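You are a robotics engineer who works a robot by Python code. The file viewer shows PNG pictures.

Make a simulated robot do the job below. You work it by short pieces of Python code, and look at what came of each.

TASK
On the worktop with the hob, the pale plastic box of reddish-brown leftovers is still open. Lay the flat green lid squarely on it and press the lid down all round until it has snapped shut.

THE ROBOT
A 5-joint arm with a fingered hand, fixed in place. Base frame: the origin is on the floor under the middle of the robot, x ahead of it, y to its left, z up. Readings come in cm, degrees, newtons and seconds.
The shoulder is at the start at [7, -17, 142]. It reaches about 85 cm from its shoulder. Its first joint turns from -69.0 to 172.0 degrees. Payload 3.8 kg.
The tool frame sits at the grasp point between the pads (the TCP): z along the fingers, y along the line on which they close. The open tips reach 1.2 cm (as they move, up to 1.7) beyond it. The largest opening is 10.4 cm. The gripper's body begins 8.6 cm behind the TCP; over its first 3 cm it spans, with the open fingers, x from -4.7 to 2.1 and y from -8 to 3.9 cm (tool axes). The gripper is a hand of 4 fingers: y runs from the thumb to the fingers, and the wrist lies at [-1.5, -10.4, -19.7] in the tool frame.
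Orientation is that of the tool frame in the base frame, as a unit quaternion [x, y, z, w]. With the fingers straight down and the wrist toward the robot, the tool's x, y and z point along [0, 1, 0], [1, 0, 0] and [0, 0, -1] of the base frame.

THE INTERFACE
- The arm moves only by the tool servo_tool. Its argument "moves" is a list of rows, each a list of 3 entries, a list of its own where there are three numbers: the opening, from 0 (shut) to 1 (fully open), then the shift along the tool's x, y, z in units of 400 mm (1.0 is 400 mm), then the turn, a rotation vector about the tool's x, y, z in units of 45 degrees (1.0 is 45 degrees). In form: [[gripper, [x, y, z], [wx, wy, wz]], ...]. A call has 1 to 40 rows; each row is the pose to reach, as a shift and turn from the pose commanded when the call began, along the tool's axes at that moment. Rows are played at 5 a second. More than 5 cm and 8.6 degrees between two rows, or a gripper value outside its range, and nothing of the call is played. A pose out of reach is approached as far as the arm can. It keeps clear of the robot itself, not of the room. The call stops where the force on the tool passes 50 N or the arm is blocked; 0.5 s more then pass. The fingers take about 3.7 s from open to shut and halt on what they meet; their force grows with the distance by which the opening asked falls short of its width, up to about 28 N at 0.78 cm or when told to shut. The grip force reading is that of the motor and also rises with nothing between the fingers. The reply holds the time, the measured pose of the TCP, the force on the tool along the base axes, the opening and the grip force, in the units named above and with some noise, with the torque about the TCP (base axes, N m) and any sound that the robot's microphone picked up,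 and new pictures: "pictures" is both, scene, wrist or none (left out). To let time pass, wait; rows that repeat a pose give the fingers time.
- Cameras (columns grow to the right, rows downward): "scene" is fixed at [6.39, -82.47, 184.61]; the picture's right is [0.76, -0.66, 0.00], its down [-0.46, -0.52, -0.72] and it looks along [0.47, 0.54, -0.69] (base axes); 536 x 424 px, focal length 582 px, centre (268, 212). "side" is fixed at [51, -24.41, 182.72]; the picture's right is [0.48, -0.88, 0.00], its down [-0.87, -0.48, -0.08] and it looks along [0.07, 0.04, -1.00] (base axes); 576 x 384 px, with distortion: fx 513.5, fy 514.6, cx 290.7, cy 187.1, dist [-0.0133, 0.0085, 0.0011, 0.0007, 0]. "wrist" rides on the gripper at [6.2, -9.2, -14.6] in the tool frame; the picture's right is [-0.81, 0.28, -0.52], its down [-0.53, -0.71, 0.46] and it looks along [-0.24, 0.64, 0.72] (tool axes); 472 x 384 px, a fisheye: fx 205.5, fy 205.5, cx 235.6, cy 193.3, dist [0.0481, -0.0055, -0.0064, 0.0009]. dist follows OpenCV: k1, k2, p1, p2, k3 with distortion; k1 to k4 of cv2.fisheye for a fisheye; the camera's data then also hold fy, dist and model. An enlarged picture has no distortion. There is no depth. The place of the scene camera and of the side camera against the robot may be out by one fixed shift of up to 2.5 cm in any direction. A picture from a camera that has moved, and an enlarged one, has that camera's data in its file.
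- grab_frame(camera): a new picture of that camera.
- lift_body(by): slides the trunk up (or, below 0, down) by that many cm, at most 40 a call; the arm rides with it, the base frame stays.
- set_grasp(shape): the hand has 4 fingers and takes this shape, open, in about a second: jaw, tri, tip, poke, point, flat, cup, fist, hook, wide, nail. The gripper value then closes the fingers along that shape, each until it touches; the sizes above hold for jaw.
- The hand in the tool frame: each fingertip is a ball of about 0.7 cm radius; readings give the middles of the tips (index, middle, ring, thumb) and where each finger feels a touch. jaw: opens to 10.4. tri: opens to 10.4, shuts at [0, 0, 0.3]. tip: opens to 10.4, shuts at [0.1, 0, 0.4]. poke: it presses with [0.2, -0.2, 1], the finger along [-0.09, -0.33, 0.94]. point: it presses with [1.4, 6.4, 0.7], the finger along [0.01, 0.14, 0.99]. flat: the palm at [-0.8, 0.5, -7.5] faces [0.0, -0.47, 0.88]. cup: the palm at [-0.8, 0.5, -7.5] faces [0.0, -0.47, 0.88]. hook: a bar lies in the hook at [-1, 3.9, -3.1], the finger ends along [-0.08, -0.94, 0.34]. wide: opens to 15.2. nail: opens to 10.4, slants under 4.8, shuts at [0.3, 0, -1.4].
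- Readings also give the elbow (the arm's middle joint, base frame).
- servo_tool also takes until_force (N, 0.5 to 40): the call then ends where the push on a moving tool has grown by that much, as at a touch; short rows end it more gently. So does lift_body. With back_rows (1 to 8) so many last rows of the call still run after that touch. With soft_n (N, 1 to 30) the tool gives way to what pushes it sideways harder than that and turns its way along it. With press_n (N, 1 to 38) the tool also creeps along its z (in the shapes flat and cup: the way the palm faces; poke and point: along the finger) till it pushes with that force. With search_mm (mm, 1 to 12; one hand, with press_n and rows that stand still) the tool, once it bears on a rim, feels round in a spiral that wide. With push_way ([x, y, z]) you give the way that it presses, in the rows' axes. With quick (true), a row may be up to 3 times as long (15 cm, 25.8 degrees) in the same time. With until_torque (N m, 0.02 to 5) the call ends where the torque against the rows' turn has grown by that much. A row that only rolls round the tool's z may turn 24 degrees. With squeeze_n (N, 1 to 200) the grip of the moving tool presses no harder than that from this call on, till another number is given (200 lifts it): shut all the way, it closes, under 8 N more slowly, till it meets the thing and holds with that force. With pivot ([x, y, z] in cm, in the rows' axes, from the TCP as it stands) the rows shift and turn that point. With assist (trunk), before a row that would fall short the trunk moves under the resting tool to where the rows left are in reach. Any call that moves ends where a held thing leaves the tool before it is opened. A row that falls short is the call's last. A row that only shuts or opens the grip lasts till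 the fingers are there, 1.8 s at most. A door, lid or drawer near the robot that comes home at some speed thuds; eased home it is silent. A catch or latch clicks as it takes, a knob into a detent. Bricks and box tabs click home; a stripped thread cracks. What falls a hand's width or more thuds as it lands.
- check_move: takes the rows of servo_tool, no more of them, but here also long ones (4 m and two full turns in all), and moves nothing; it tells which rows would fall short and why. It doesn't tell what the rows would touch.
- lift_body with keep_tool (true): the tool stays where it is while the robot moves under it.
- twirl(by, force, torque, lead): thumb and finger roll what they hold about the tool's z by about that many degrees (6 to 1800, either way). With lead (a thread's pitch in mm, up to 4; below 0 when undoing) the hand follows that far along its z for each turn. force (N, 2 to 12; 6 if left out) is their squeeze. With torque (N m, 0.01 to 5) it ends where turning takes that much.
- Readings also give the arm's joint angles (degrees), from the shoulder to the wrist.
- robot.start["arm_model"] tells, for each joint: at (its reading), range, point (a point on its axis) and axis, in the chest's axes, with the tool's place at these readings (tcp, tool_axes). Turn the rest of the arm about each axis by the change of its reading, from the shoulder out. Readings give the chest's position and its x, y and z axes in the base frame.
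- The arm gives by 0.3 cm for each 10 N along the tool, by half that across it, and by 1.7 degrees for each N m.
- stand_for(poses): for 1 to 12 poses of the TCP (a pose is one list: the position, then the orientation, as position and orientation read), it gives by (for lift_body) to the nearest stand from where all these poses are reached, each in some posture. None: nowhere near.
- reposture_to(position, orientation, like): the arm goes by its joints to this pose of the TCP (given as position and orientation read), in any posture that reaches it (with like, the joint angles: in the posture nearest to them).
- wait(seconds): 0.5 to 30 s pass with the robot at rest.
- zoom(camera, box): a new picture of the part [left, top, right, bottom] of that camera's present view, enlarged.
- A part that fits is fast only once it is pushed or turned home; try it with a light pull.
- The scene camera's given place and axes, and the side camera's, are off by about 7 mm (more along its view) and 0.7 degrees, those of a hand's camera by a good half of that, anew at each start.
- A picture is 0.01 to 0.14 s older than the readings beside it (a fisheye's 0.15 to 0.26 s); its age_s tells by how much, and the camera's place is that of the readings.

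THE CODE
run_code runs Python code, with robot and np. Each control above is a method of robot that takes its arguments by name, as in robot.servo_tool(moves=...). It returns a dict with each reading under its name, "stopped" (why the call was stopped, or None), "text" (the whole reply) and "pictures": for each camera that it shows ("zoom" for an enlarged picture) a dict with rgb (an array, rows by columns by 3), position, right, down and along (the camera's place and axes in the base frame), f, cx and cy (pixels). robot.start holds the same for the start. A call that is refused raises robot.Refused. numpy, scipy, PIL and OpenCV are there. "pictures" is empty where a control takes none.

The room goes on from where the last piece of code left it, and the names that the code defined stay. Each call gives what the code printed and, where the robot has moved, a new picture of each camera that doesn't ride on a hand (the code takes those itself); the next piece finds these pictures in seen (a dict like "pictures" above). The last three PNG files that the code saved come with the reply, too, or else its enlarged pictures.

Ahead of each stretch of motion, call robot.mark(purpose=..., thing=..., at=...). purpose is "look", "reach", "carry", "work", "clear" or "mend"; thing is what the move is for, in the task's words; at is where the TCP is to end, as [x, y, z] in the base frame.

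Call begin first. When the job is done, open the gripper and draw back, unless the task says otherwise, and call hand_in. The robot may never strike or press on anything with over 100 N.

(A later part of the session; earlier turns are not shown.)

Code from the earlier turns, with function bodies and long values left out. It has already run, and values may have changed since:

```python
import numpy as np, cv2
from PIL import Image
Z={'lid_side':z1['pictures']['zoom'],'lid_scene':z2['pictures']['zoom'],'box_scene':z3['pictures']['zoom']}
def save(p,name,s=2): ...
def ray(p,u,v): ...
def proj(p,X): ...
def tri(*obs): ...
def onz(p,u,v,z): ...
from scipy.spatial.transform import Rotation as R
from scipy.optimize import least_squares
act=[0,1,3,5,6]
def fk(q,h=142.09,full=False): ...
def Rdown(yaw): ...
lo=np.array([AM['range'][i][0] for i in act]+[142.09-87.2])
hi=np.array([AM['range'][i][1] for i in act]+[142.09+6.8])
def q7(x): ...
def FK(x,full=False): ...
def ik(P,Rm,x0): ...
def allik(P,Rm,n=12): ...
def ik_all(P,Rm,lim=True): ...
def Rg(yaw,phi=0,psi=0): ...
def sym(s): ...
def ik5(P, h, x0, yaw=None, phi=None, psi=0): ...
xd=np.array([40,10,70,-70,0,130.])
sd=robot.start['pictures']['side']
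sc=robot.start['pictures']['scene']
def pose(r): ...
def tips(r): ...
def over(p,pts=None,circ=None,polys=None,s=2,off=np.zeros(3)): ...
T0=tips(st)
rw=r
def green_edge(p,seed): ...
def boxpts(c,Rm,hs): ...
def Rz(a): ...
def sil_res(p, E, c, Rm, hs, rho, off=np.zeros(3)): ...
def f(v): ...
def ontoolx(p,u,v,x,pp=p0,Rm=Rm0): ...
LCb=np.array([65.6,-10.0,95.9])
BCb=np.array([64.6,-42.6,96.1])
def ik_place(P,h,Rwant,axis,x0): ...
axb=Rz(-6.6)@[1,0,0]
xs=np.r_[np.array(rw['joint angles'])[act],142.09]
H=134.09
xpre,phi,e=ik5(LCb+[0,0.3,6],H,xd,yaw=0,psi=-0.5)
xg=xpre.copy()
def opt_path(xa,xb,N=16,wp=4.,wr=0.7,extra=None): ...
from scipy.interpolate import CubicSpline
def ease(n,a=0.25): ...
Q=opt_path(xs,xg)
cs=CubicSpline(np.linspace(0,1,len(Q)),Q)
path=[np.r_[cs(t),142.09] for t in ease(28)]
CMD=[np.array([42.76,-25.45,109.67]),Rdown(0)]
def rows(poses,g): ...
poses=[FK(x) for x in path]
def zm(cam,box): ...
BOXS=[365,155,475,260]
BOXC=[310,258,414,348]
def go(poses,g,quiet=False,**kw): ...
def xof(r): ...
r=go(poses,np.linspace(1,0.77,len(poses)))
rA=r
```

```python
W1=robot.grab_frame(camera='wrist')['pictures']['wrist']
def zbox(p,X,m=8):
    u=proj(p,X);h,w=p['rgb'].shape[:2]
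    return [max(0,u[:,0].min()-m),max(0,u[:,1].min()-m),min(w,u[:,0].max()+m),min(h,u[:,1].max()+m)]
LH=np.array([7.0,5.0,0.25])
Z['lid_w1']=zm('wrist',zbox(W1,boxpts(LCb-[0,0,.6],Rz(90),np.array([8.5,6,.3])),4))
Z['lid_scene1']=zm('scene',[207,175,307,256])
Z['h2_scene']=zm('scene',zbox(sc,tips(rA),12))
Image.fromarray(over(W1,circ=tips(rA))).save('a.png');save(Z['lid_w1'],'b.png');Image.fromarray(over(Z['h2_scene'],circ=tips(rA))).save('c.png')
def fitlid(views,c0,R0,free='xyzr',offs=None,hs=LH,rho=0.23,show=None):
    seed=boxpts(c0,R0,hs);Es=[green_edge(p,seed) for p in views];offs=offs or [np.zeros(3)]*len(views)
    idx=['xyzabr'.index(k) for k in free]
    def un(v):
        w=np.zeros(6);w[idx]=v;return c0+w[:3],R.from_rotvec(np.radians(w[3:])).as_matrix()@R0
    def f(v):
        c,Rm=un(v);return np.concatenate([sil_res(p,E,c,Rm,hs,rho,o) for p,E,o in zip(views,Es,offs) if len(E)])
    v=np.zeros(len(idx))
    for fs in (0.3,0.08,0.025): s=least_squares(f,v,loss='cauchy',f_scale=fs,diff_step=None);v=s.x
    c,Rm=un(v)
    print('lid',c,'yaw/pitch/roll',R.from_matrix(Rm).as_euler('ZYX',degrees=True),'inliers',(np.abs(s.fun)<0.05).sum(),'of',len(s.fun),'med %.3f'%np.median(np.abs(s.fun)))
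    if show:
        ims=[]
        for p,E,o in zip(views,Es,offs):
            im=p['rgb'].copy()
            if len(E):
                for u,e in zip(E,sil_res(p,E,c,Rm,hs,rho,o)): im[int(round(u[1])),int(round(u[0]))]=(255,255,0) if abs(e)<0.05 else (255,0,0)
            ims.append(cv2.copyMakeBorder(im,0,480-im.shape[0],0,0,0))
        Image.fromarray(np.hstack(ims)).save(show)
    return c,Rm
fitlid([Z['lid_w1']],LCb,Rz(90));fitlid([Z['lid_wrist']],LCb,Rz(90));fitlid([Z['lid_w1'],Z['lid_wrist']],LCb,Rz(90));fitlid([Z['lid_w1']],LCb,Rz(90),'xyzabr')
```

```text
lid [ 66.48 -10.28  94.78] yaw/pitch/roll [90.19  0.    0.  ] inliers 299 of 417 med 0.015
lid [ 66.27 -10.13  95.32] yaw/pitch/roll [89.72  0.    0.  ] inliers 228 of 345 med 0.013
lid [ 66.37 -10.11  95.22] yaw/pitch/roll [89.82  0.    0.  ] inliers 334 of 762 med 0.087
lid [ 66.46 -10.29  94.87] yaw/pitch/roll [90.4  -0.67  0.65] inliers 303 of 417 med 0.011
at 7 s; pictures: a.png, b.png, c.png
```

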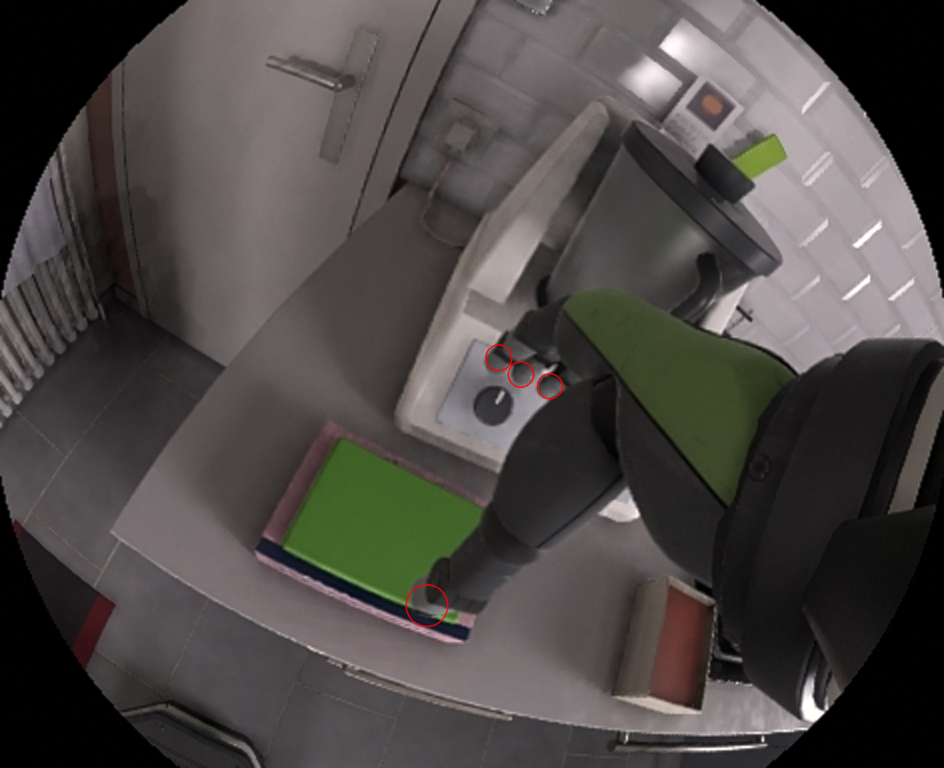

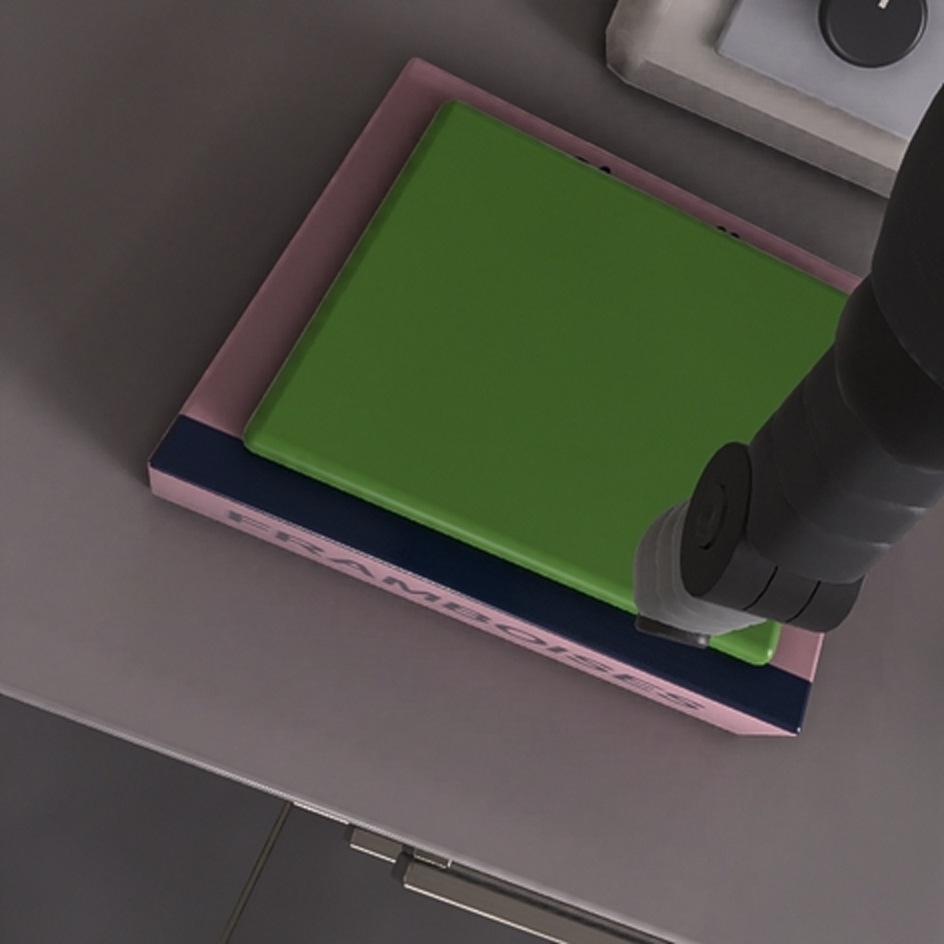

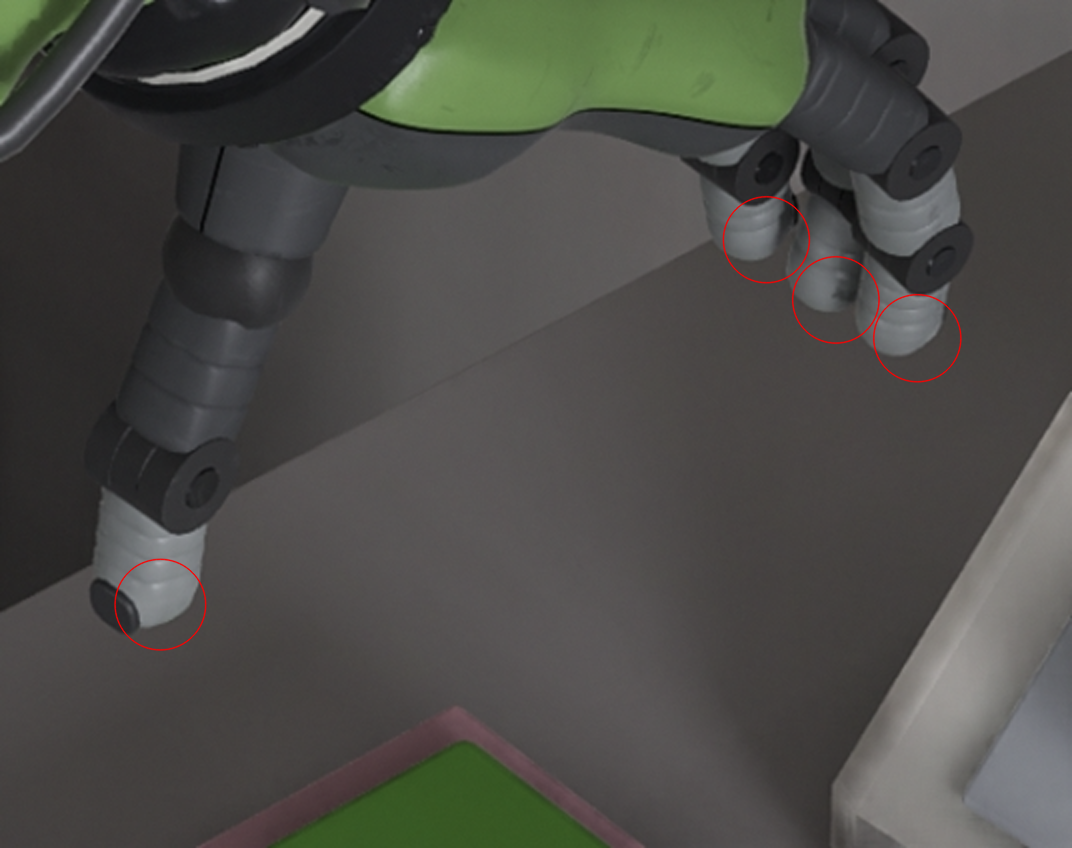

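```python
Z['box_w1']=zm('wrist',[298,282,364,362])
r=robot.lift_body(by=-7.8);print(r['text']);rB=r
W2=robot.grab_frame(camera='wrist')['pictures']['wrist']
Z['lid_w2']=zm('wrist',zbox(W2,np.vstack([boxpts(np.array([66.3,-10.2,94.6]),Rz(90),np.array([8.5,6,.3])),tips(rB)]),8))
Z['h3_scene']=zm('scene',zbox(sc,tips(rB),12))
save(Z['box_w1'],'a.png');Image.fromarray(over(Z['lid_w2'],circ=tips(rB))).save('b.png');Image.fromarray(over(Z['h3_scene'],circ=tips(rB))).save('c.png')
fitlid([Z['lid_w2']],LCb,Rz(90));
```

```text
time_s: 8.5
position: [65.52, -9.92, 102.26]
orientation: [0.707, 0.705, 0.044, -0.036]
force: [-1.0, 0.0, 0.1]
torque: [-0.02, -0.02, 0.04]
opening: 11.55
gripper_force: 0.1
shape: wide
fingertips: [[0.58, 6.51, -0.11], [-1.03, 6.53, 0.14], [-2.81, 6.75, -0.35], [0.01, -6.61, -0.22]]
joint angles: [36.3, -5.1, 0.0, 86.2, 0.0, -84.8, 4.0]
elbow: [29.27, -13.74, 108.68]
trunk travel left (down, up): [-79.4, 14.6]
chest position: [0.01, 0.04, 134.19]
chest axes: [[1.0, 0.0, 0.0002], [0.0, 1.0, 0.0], [-0.0002, 0.0, 1.0]]
lid [ 66.31 -10.32  94.98] yaw/pitch/roll [90.07  0.    0.  ] inliers 274 of 398 med 0.019
at 9 s; pictures: scene, side, a.png, b.png, c.png
```

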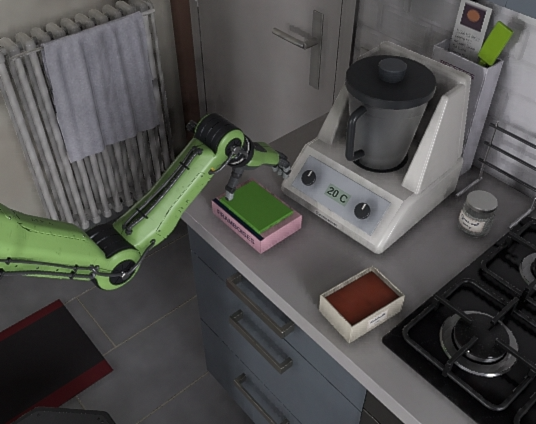

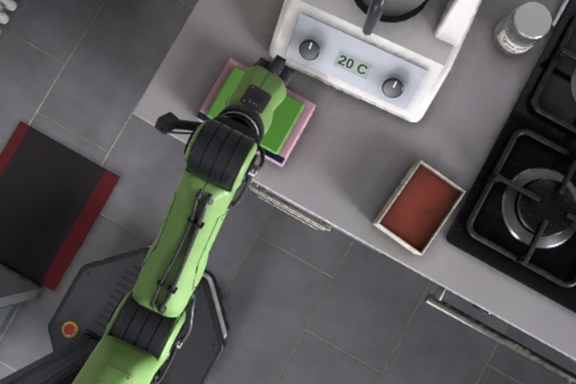

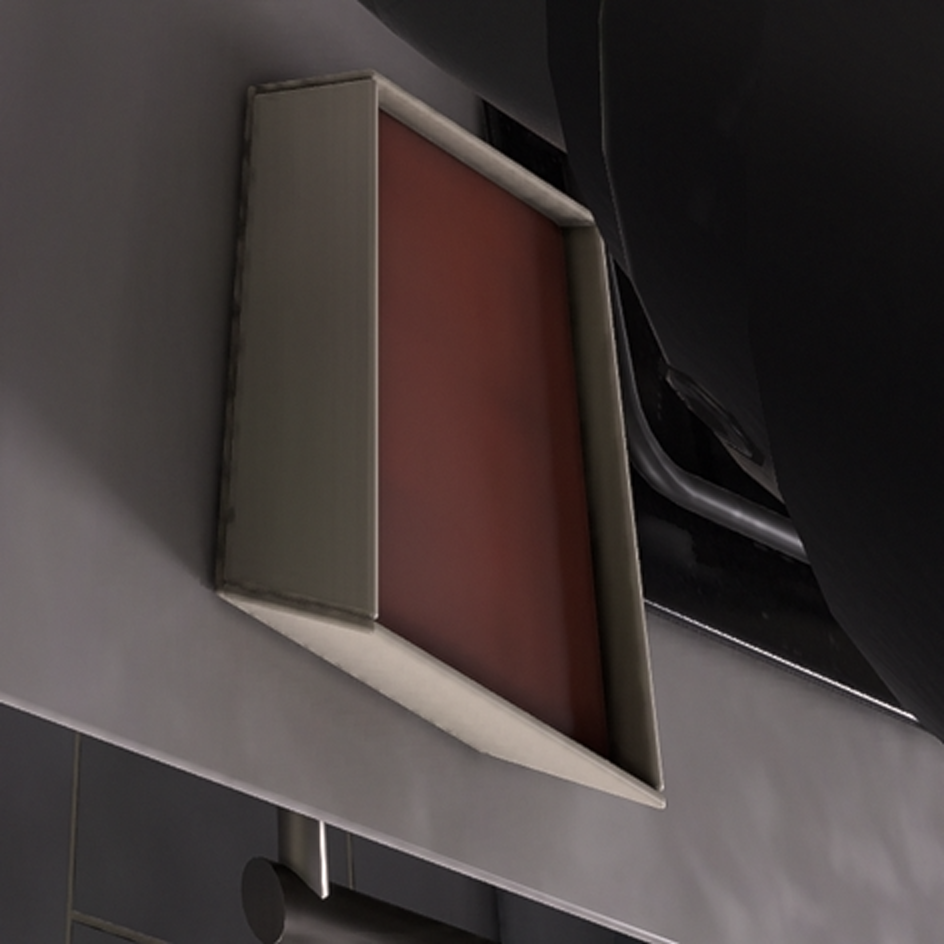

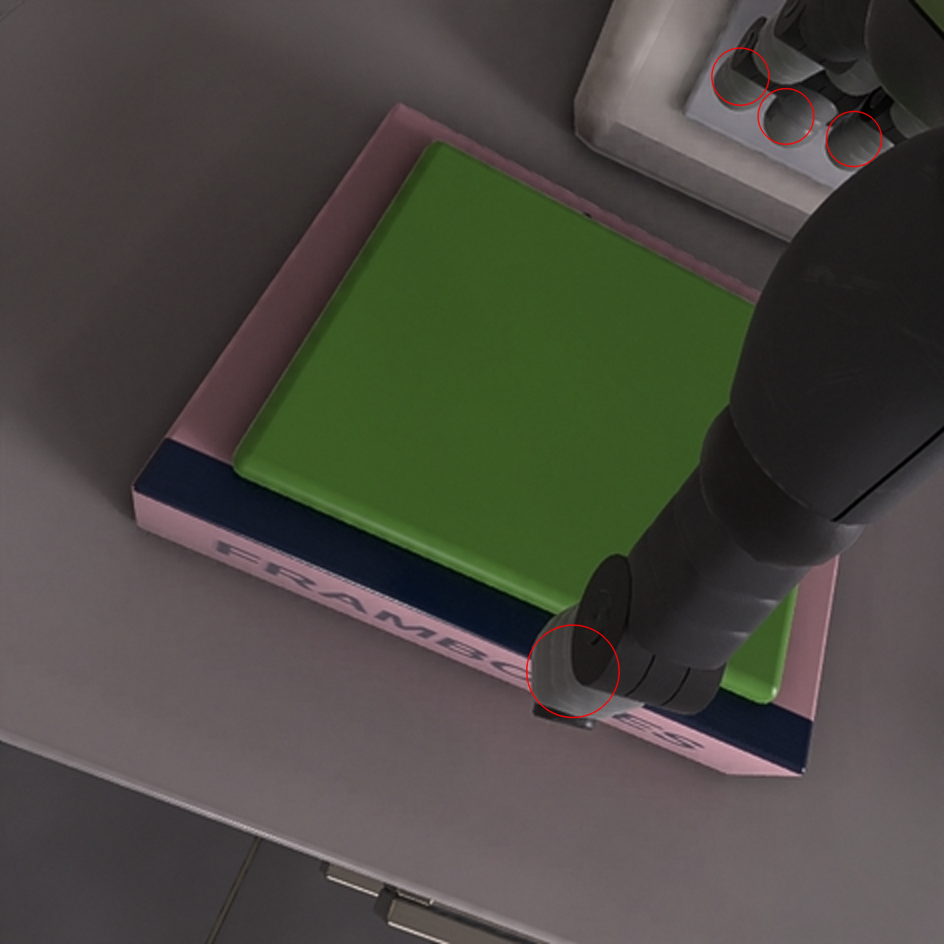

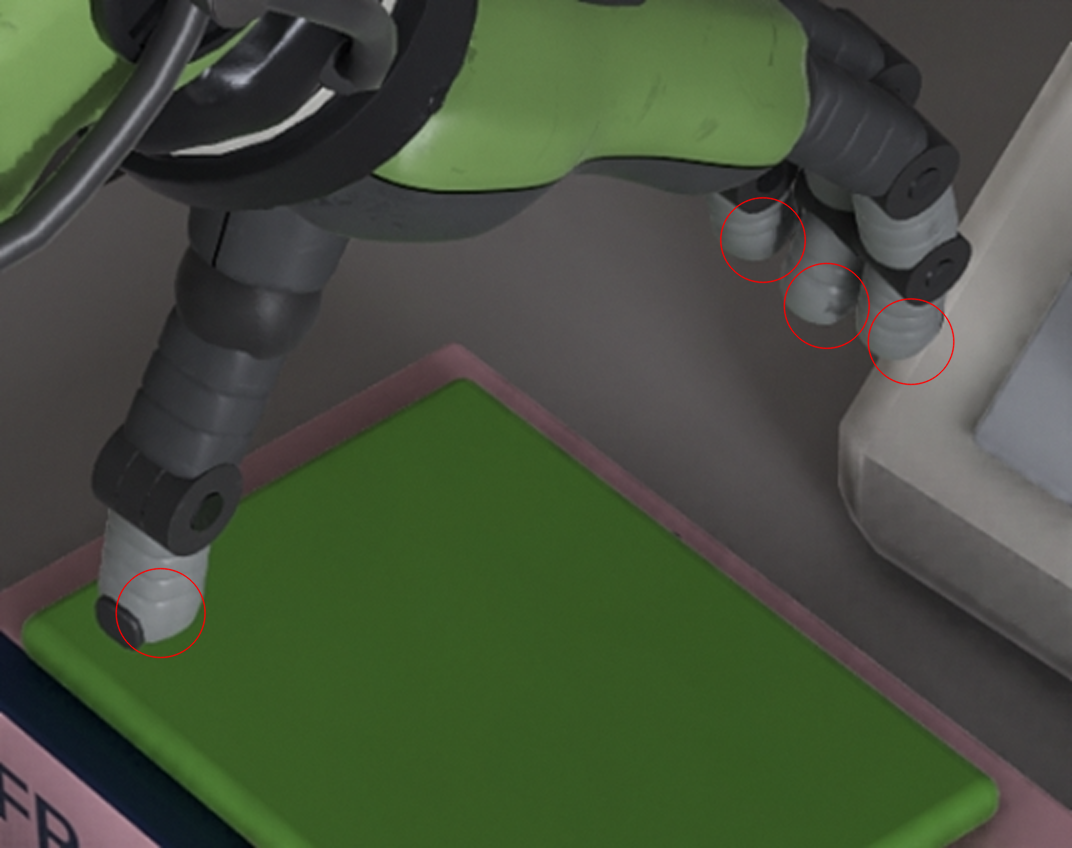

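```python
camof={'lid_side':'side','lid_side2':'side','box_side':'side','h0_side':'side','lid_scene':'scene','lid_scene1':'scene','e1':'scene','box_scene':'scene','h0_scene':'scene','h2_scene':'scene','h3_scene':'scene',
 'lid_wrist':0,'h0_wrist':0,'lid_w1':1,'box_w1':1,'lid_w2':2}
def corr(p,v):
    A=np.array([p['right'],p['down'],p['along']]).T
    U,_,Vt=np.linalg.svd(A);A=U@Vt
    A2=A@R.from_rotvec(np.radians(v[3:6])).as_matrix();q=dict(p)
    q['position']=np.array(p['position'])+A@v[:3];q['right'],q['down'],q['along']=A2.T
    q['cx']=p['cx']-.5;q['cy']=p['cy']-.5
    return q
h2=lambda u,v:((u+.5)/2-.5,(v+.5)/2-.5)
FL,FR,NR,NL=(1,1),(1,-1),(-1,-1),(-1,1)
cart=[('lid_side',FL,1,(209,39)),('lid_side',FR,1,(461,175)),('lid_side',NR,1,(362,351)),('lid_side',NL,1,(109,212)),('lid_side2',FR,1,h2(987,345)),('lid_side2',NL,1,h2(106,435)),
('lid_scene',FL,1,(236,55)),('lid_scene',FR,1,(445,213)),('lid_scene',NR,1,(271,323)),('lid_scene',NL,1,(64,150)),('lid_scene',NR,0,(272,376)),('e1',FR,1,h2(821,346)),('e1',NR,1,h2(120,787)),('e1',FR,0,h2(811,556)),('h3_scene',FL,1,h2(455,342)),
('lid_wrist',FL,1,h2(394,188)),('lid_wrist',FR,1,h2(890,550)),('lid_wrist',NR,1,h2(733,783)),('lid_wrist',NL,1,h2(107,371)),('lid_wrist',NL,0,h2(102,485)),('lid_wrist',NR,0,h2(686,860)),
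('lid_w1',FL,1,h2(413,57)),('lid_w1',NL,1,h2(147,464)),('lid_w1',NR,1,h2(801,733)),('lid_w1',NL,0,h2(150,492)),
('lid_w2',FL,1,h2(398,101)),('lid_w2',NL,1,h2(131,486)),('lid_w2',NR,1,h2(805,773)),('lid_w2',NL,0,h2(136,524))]
boxo=[('box_side',FL,1,h2(583,66)),('box_side',FR,1,h2(884,277)),('box_side',NR,1,h2(589,702)),('box_side',NL,1,h2(290,487)),('box_side',NL,0,h2(257,491)),
('box_scene',FL,1,(321,67)),('box_scene',FR,1,(460,192)),('box_scene',NR,1,(235,330)),('box_scene',NL,1,(100,190)),('box_scene',NL,0,(94,255)),('box_scene',NR,0,(225,396)),
('box_w1',FL,1,h2(373,70)),('box_w1',NL,1,h2(373,629)),('box_w1',NR,1,h2(666,808)),('box_w1',FL,0,h2(249,85)),('box_w1',NL,0,h2(217,594))]
tp=[('h0_scene',T0,[(738,333),(808,395),(875,430),(178,708)]),('h2_scene',tips(rA),[(748,220),(824,273),(898,313),(149,582)]),('h3_scene',tips(rB),[(750,222),(820,285),(895,318),(153,598)]),
('h0_side',T0[:1],[(500,190)]),('h0_wrist',T0,[(458,141),(522,185),(592,218),(290,742)]),('lid_w2',tips(rB),[(742,84),(790,122),(855,144),(580,668)])]
sv=['lid_side2','lid_scene1','lid_wrist','lid_w1','lid_w2']
SE={k:green_edge(Z[k],boxpts(np.array([66,-10,95.4]),Rz(90),LH))[::2] for k in sv}
def rayerr(p,uv,X):
    o,d=ray(p,*uv);e=(X-o)-d*((X-o)@d);e1=np.cross(d,p['down']);e1/=np.linalg.norm(e1);return np.array([e@e1,e@np.cross(d,e1)])
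def unpack(v): return dict(side=v[0:6],scene=v[6:12],wrist=v[12:18],wn=v[18:36].reshape(3,6),lid=v[36:44],cart=v[44:50],box=v[50:56],top=v[56],shift=v[57:60])
def BA(v,fs=0.03):
    U=unpack(v);C={k:corr(Z[k],U[c] if isinstance(c,str) else U['wrist']+U['wn'][c]) for k,c in camof.items()}
    res=[]
    for obs,b in ((cart,U['cart']),(boxo,U['box'])):
        for k,sg,t,uv in obs: res.append(rayerr(C[k],uv,np.r_[b[:2],U['top']+t*b[5]]+Rz(b[2])@[sg[0]*b[3],sg[1]*b[4],0])/0.05)
    for k,T,uvs in tp:
        for X,uv in zip(T,uvs): res.append(rayerr(C[k],h2(*uv),X)/0.15)
    l=U['lid']
    for k in sv:
        e=sil_res(C[k],SE[k],l[:3],Rz(l[3]),l[4:7],min(l[7],l[6]-.002))/fs;res.append(0.4*e/np.sqrt(1+e*e))
    for n,p in (('side',sd),('scene',sc)):
        A=np.array([p['right'],p['down'],p['along']]);res+= [(U[n][:3]-A@U['shift'])/[.4,.4,.7],U[n][3:]/0.45]
    res+=[U['wrist']/0.25,(U['wn']/[.06,.06,.06,.08,.08,.08]).ravel(),U['shift']/1.0,[(l[7]-.23)/.05]]
    return np.concatenate(res)
v=np.r_[np.zeros(36),66,-10.1,95.4,90,7,5,.27,.22, 66,-10.1,0,6,8.5,3.8, 65,-42.7,-6.6,6.55,4.55,4.9, 91,0,0,0]
for fs in (.3,.08,.03):
    s=least_squares(BA,v,args=(fs,),max_nfev=25);v=s.x
U=unpack(v);sdv=unpack(np.sqrt(np.diag(np.linalg.inv(s.jac.T@s.jac))))
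for k in U: print(k,np.round(U[k],3).tolist(),'+-',np.round(sdv[k],2).tolist() if k!='wn' else '')
print(np.abs(s.fun[:90]).max(),s.fun[:90].std(),s.fun[90:132].std())
```

```text
side [0.104, 0.237, 0.876, 0.33, 0.377, -0.029] +- [0.32, 0.35, 0.19, 0.23, 0.21, 0.12]
scene [-0.038, 0.802, 0.651, 0.242, 0.085, 0.074] +- [0.24, 0.22, 0.29, 0.11, 0.12, 0.11]
wrist [-0.178, -0.247, -0.333, -0.361, 0.12, -0.055] +- [0.07, 0.07, 0.08, 0.11, 0.11, 0.1]
wn [[-0.019, 0.019, 0.01, -0.027, -0.022, -0.049], [-0.012, 0.009, -0.019, -0.047, 0.02, 0.067], [0.021, -0.042, -0.01, 0.037, 0.014, -0.024]] +- 
lid [65.931, -10.092, 95.536, 89.878, 6.931, 4.961, 0.355, 0.253] +- [0.06, 0.05, 0.08, 0.13, 0.02, 0.02, 0.03, 0.05]
cart [66.007, -10.079, -0.007, 5.916, 8.421, 3.805] +- [0.06, 0.05, 0.12, 0.02, 0.02, 0.04]
box [64.982, -42.547, -6.649, 6.535, 4.571, 4.811] +- [0.09, 0.08, 0.15, 0.02, 0.02, 0.05]
top 91.163 +- 0.09
shift [-0.118, -0.136, -0.823] +- [0.37, 0.35, 0.43]
2.26022466805728 0.5960802353991815 0.4592910982829506
at 9 s; pictures: none, as the robot has not moved
```

```python
CAL=dict(side=U['side'].copy(),scene=U['scene'].copy(),wrist=U['wrist'].copy())
LH=np.array([6.935,4.965,0.34]);BOX=dict(c=np.r_[U['box'][:2],U['top']+U['box'][5]],yaw=U['box'][2],hs=U['box'][3:5].copy())
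H=rB['chest position'][2]
def cz(cam,X,m=8):
    p=corr(robot.grab_frame(camera=cam)['pictures'][cam] if cam=='wrist' else {'side':sd,'scene':sc}[cam],CAL[cam])
    return corr(zm(cam,zbox(p,X,m)),CAL[cam])
CMD[0]=CMD[0]+[0,0,-7.8]
print(CMD[0],pose(rB)[0])
Pa=CMD[0].copy();Pb=np.array([65.97,-9.7,96.7]);x=xof(rB);poses=[]
ts=ease(7,0.35)
for t in ts:
    P=Pa+(Pb-Pa)*np.array([min(1,t*1.5),min(1,t*1.5),t]);x,phi,e=ik5(P,H,x,yaw=-0.1,psi=-0.5-0.5*t);poses.append(FK(x))
r=go(poses,0.77+(10.9/15.1-0.77)*ts);rC=r
print(tips(r))
Lp=boxpts(np.array([65.95,-10.09,95.54]),Rz(90),LH)
a=cz('wrist',np.vstack([Lp,tips(r)]));b=cz('scene',np.vstack([Lp,tips(r)]))
Image.fromarray(over(a,circ=tips(r))).save('a.png');Image.fromarray(over(b,circ=tips(r))).save('b.png')
fitlid([a],np.array([65.95,-10.09,95.54]),Rz(90));fitlid([b],np.array([65.95,-10.09,95.54]),Rz(90),'xyr');
```

```text
[ 65.6  -9.7 102.1] [ 65.52  -9.92 102.26]
time_s: 10.2
position: [65.89, -9.67, 96.82]
orientation: [0.707, 0.705, 0.048, -0.032]
force: [-0.3, -0.1, -0.6]
torque: [0.0, 0.0, 0.02]
opening: 10.81
gripper_force: 0.0
shape: wide
fingertips: [[0.63, 6.11, 0.14], [-1.12, 6.13, 0.31], [-2.74, 6.4, -0.24], [-0.03, -6.17, -0.05]]
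joint angles: [32.9, -5.0, 0.0, 80.5, 0.0, -75.0, 3.6]
elbow: [27.95, -14.12, 107.47]
joints allow a turn about the tool's z of: [0.0, 0.0]
trunk travel left (down, up): [-79.4, 14.6]
chest position: [0.03, 0.02, 134.19]
chest axes: [[1.0, 0.0, 0.0], [0.0, 1.0, 0.0001], [0.0, -0.0001, 1.0]]
miss [-0.08  0.03  0.12] [ 0.16 -0.29 -0.02] None
[[ 72.    -9.05  96.89]
 [ 72.02 -10.77  96.52]
 [ 72.28 -12.45  96.89]
 [ 59.72  -9.68  96.73]]
lid [66.06 -9.99 95.22] yaw/pitch/roll [89.77  0.    0.  ] inliers 303 of 565 med 0.029
lid [ 65.94 -10.1   95.54] yaw/pitch/roll [89.72  0.    0.  ] inliers 334 of 513 med 0.018
at 10 s; pictures: scene, side, a.png, b.png
```

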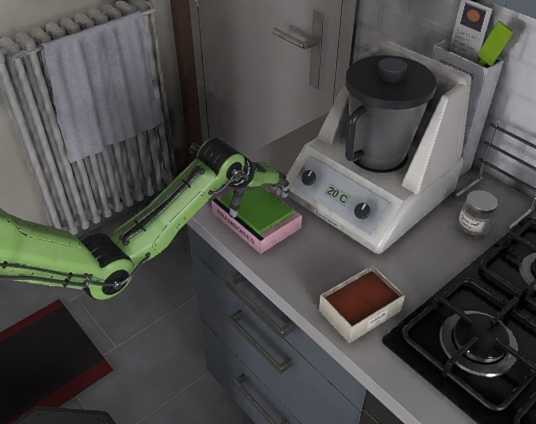

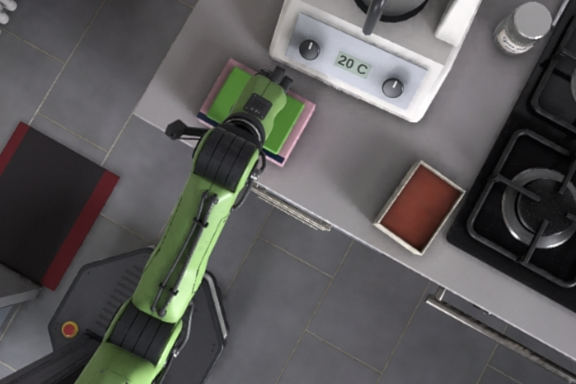

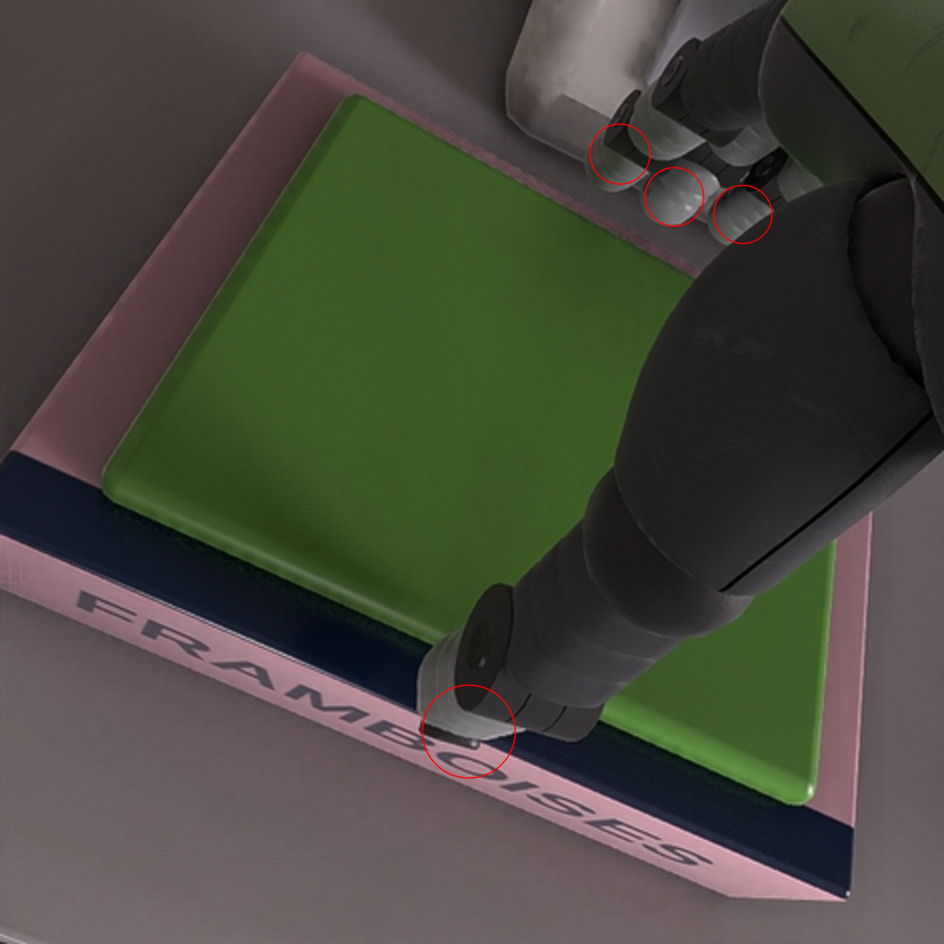

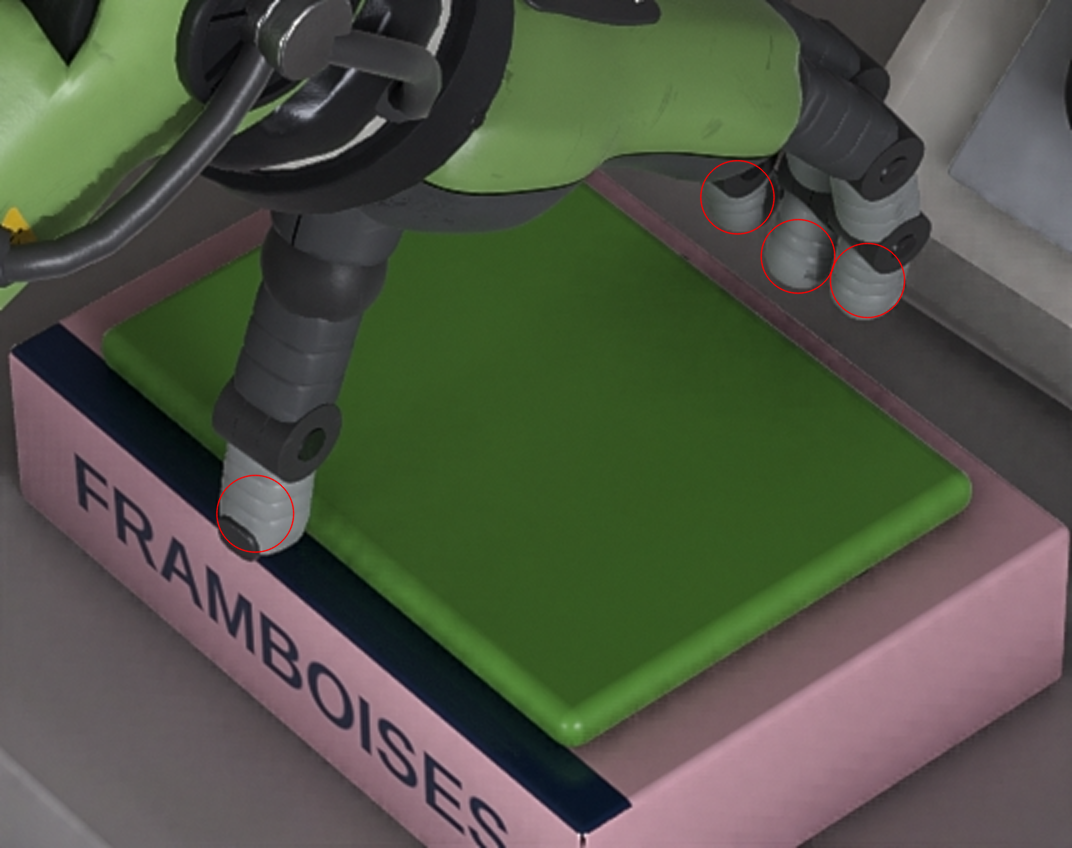

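```python
Pa=CMD[0].copy();x=xof(rC);poses=[]
for dz in (0.2,0.35,0.48,0.58,0.68,0.76,0.84,0.92,1.0,1.08):
    x,phi,e=ik5(Pa+[0.03,0,-dz],H,x,yaw=-0.1,psi=-1.0);poses.append(FK(x))
r=go(poses,10.45/15.05,until_force=2.0);rD=r
print(tips(r))
a=cz('wrist',np.vstack([Lp,tips(r)]));b=cz('scene',np.vstack([Lp,tips(r)]))
Image.fromarray(over(a,circ=tips(r))).save('a.png');Image.fromarray(over(b,circ=tips(r))).save('b.png')
```

```text
time_s: 12.8
position: [65.85, -9.68, 95.95]
orientation: [0.707, 0.705, 0.047, -0.03]
force: [0.1, 0.9, 1.7]
torque: [0.0, -0.07, 0.04]
opening: 9.65
gripper_force: 0.0
shape: wide
fingertips: [[0.64, 5.58, 0.33], [-1.06, 6.03, 0.45], [-2.75, 6.03, -0.09], [0.0, -5.99, 0.14]]
touch: [-, [-1.3, 6.0, 0.96], -, [-0.01, -5.83, 0.62]]
joint angles: [32.4, -4.8, 0.0, 79.6, 0.0, -73.4, 3.6]
elbow: [27.64, -14.18, 107.1]
joints allow a turn about the tool's z of: [0.0, 0.0]
trunk travel left (down, up): [-79.5, 14.5]
chest position: [-0.01, 0.04, 134.19]
chest axes: [[1.0, 0.0, 0.0003], [0.0, 1.0, 0.0], [-0.0003, 0.0, 1.0]]
stopped in row 10: the force on the tool changed by as much as was asked; the commanded pose now lies on the row's line, as far along as the tool got
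miss [-0.15  0.02  0.33] [-0.02 -0.37 -0.03] stopped in row 10: the force on the tool changed by as much as was asked; the commanded pose now lies on the row's line, as far along as the tool got
[[ 71.44  -9.03  95.82]
 [ 71.89 -10.71  95.53]
 [ 71.87 -12.45  95.88]
 [ 59.87  -9.64  95.67]]
at 13 s; pictures: scene, side, a.png, b.png
```

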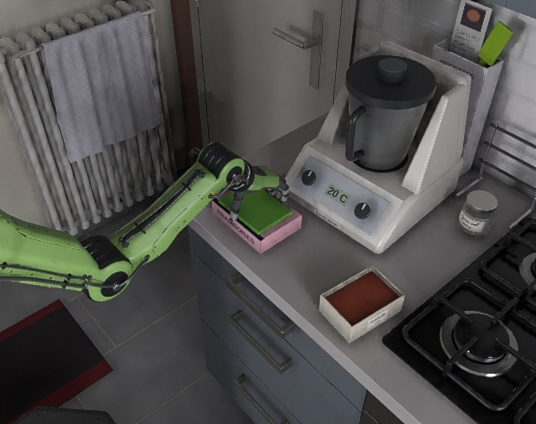

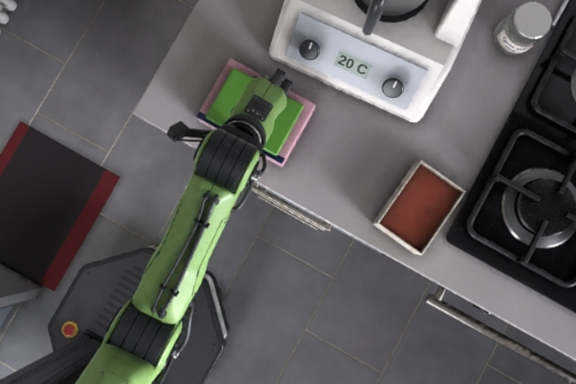

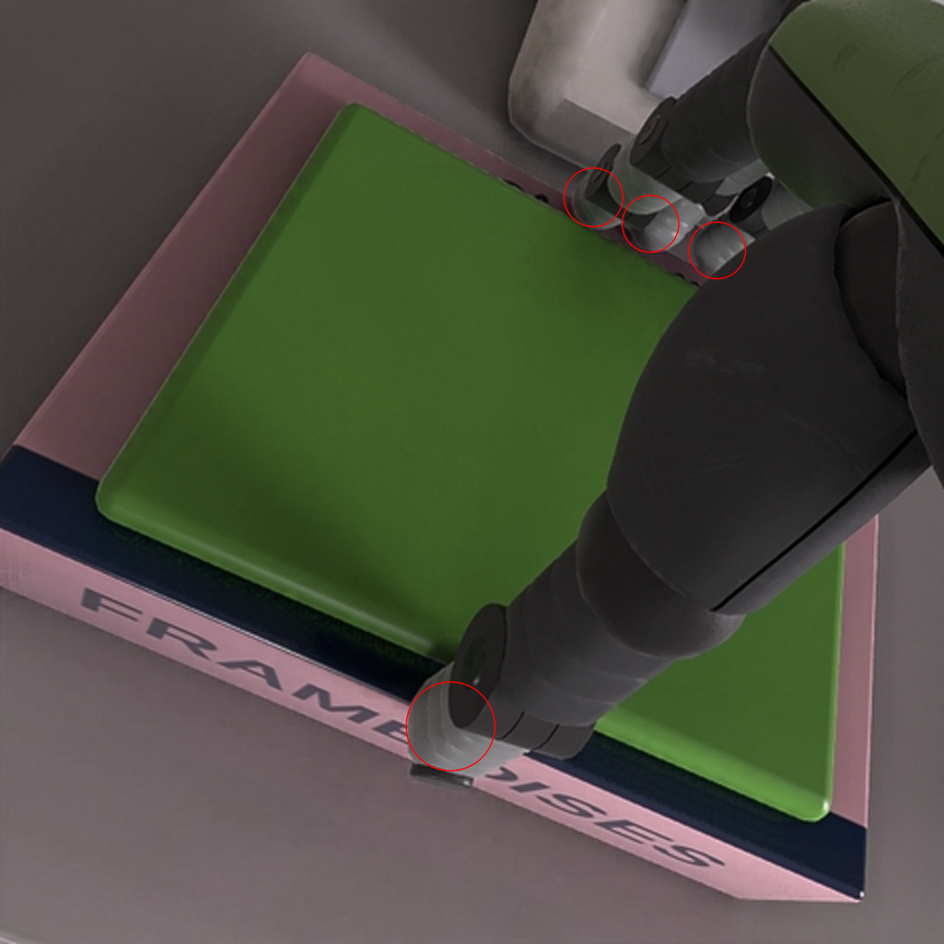

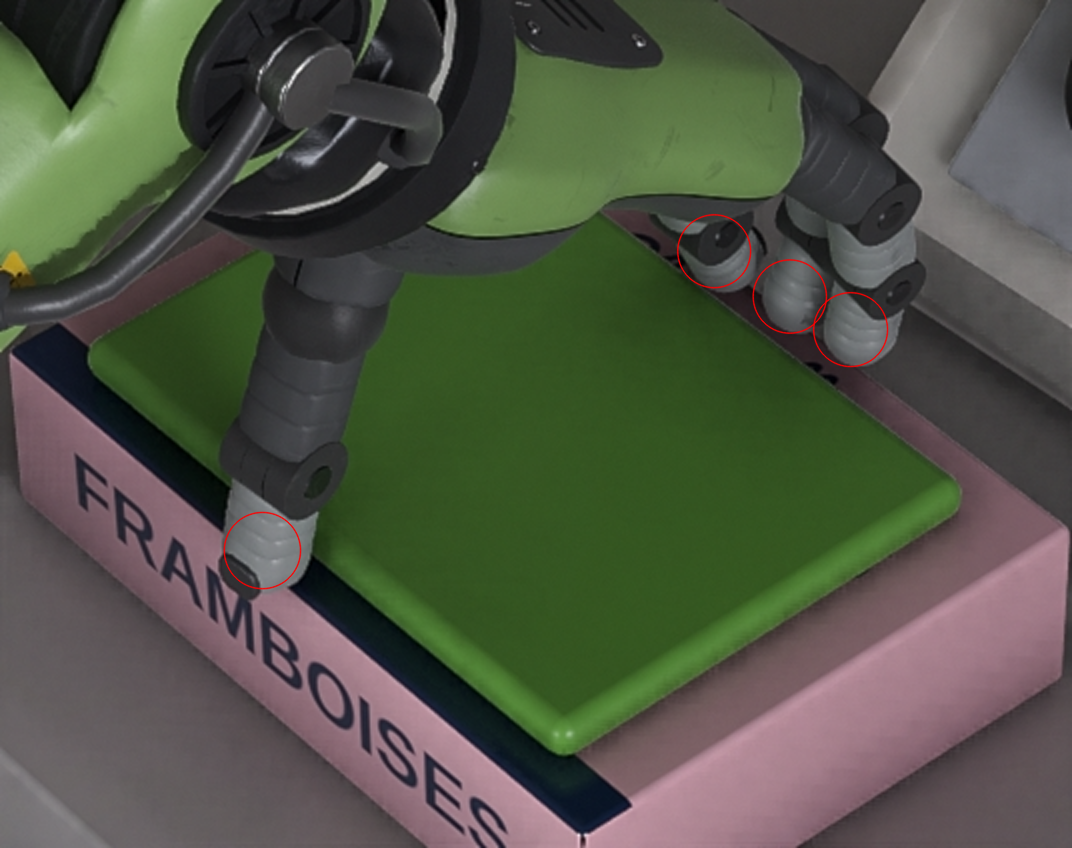

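```python
fitlid([b],np.array([65.7,-10.09,95.54]),Rz(90),'xyr')
x,phi,e=ik5(np.array([66.0,-9.7,95.9]),H,xof(rD),yaw=-0.1,psi=-1.0);CMD[:]=list(FK(x))
x,phi,e=ik5(np.array([65.95,-9.7,96.1]),H,x,yaw=-0.1,psi=-1.0)
poses=[FK(x)]*6
r=go(poses,[10.45/15.05,10.45/15.05,0.6,0.6,0.6,0.6],squeeze_n=9);rE=r
print(tips(r))
a=cz('wrist',np.vstack([Lp,tips(r)]));b=cz('scene',np.vstack([Lp,tips(r)]))
Image.fromarray(over(a,circ=tips(r))).save('a.png');Image.fromarray(over(b,circ=tips(r))).save('b.png')
cE,RE=fitlid([b],np.array([65.7,-10.09,95.54]),Rz(90),'xyr');fitlid([a,b],cE,RE,'xyzabr');aE=a
```

```text
lid [ 65.63 -10.12  95.54] yaw/pitch/roll [90.29  0.    0.  ] inliers 330 of 521 med 0.020
time_s: 15.5
position: [65.99, -9.76, 96.35]
orientation: [0.708, 0.704, 0.048, -0.031]
force: [0.4, -0.3, 0.6]
mean force: [0.42, -0.16, 0.5]
torque: [0.03, 0.01, 0.02]
opening: 9.39
gripper_force: 8.8
shape: wide
fingertips: [[0.56, 5.35, 0.48], [-1.09, 5.4, 0.37], [-2.8, 5.49, -0.01], [0.01, -5.53, 0.16]]
touch: [[0.63, 4.95, 0.5], [-1.21, 5.09, 0.55], [-2.8, 5.04, 0.1], [-0.02, -5.12, 0.2]]
joint angles: [32.6, -4.9, 0.0, 79.8, 0.0, -73.9, 3.6]
elbow: [27.83, -13.92, 107.29]
joints allow a turn about the tool's z of: [0.0, 0.0]
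trunk travel left (down, up): [-79.5, 14.5]
chest position: [0.02, 0.02, 134.19]
chest axes: [[1.0, 0.0, 0.0001], [0.0, 1.0, 0.0001], [-0.0001, -0.0001, 1.0]]
miss [ 0.04 -0.06  0.25] [ 0.11 -0.36 -0.19] None
[[ 71.35  -9.19  96.06]
 [ 71.39 -10.84  95.99]
 [ 71.47 -12.58  96.18]
 [ 60.47  -9.69  96.06]]
lid [ 65.79 -10.09  95.54] yaw/pitch/roll [90.17  0.    0.  ] inliers 327 of 526 med 0.020
lid [65.97 -9.95 95.37] yaw/pitch/roll [90.24 -0.3  -0.18] inliers 522 of 1099 med 0.055
at 16 s; pictures: scene, side, a.png, b.png
```

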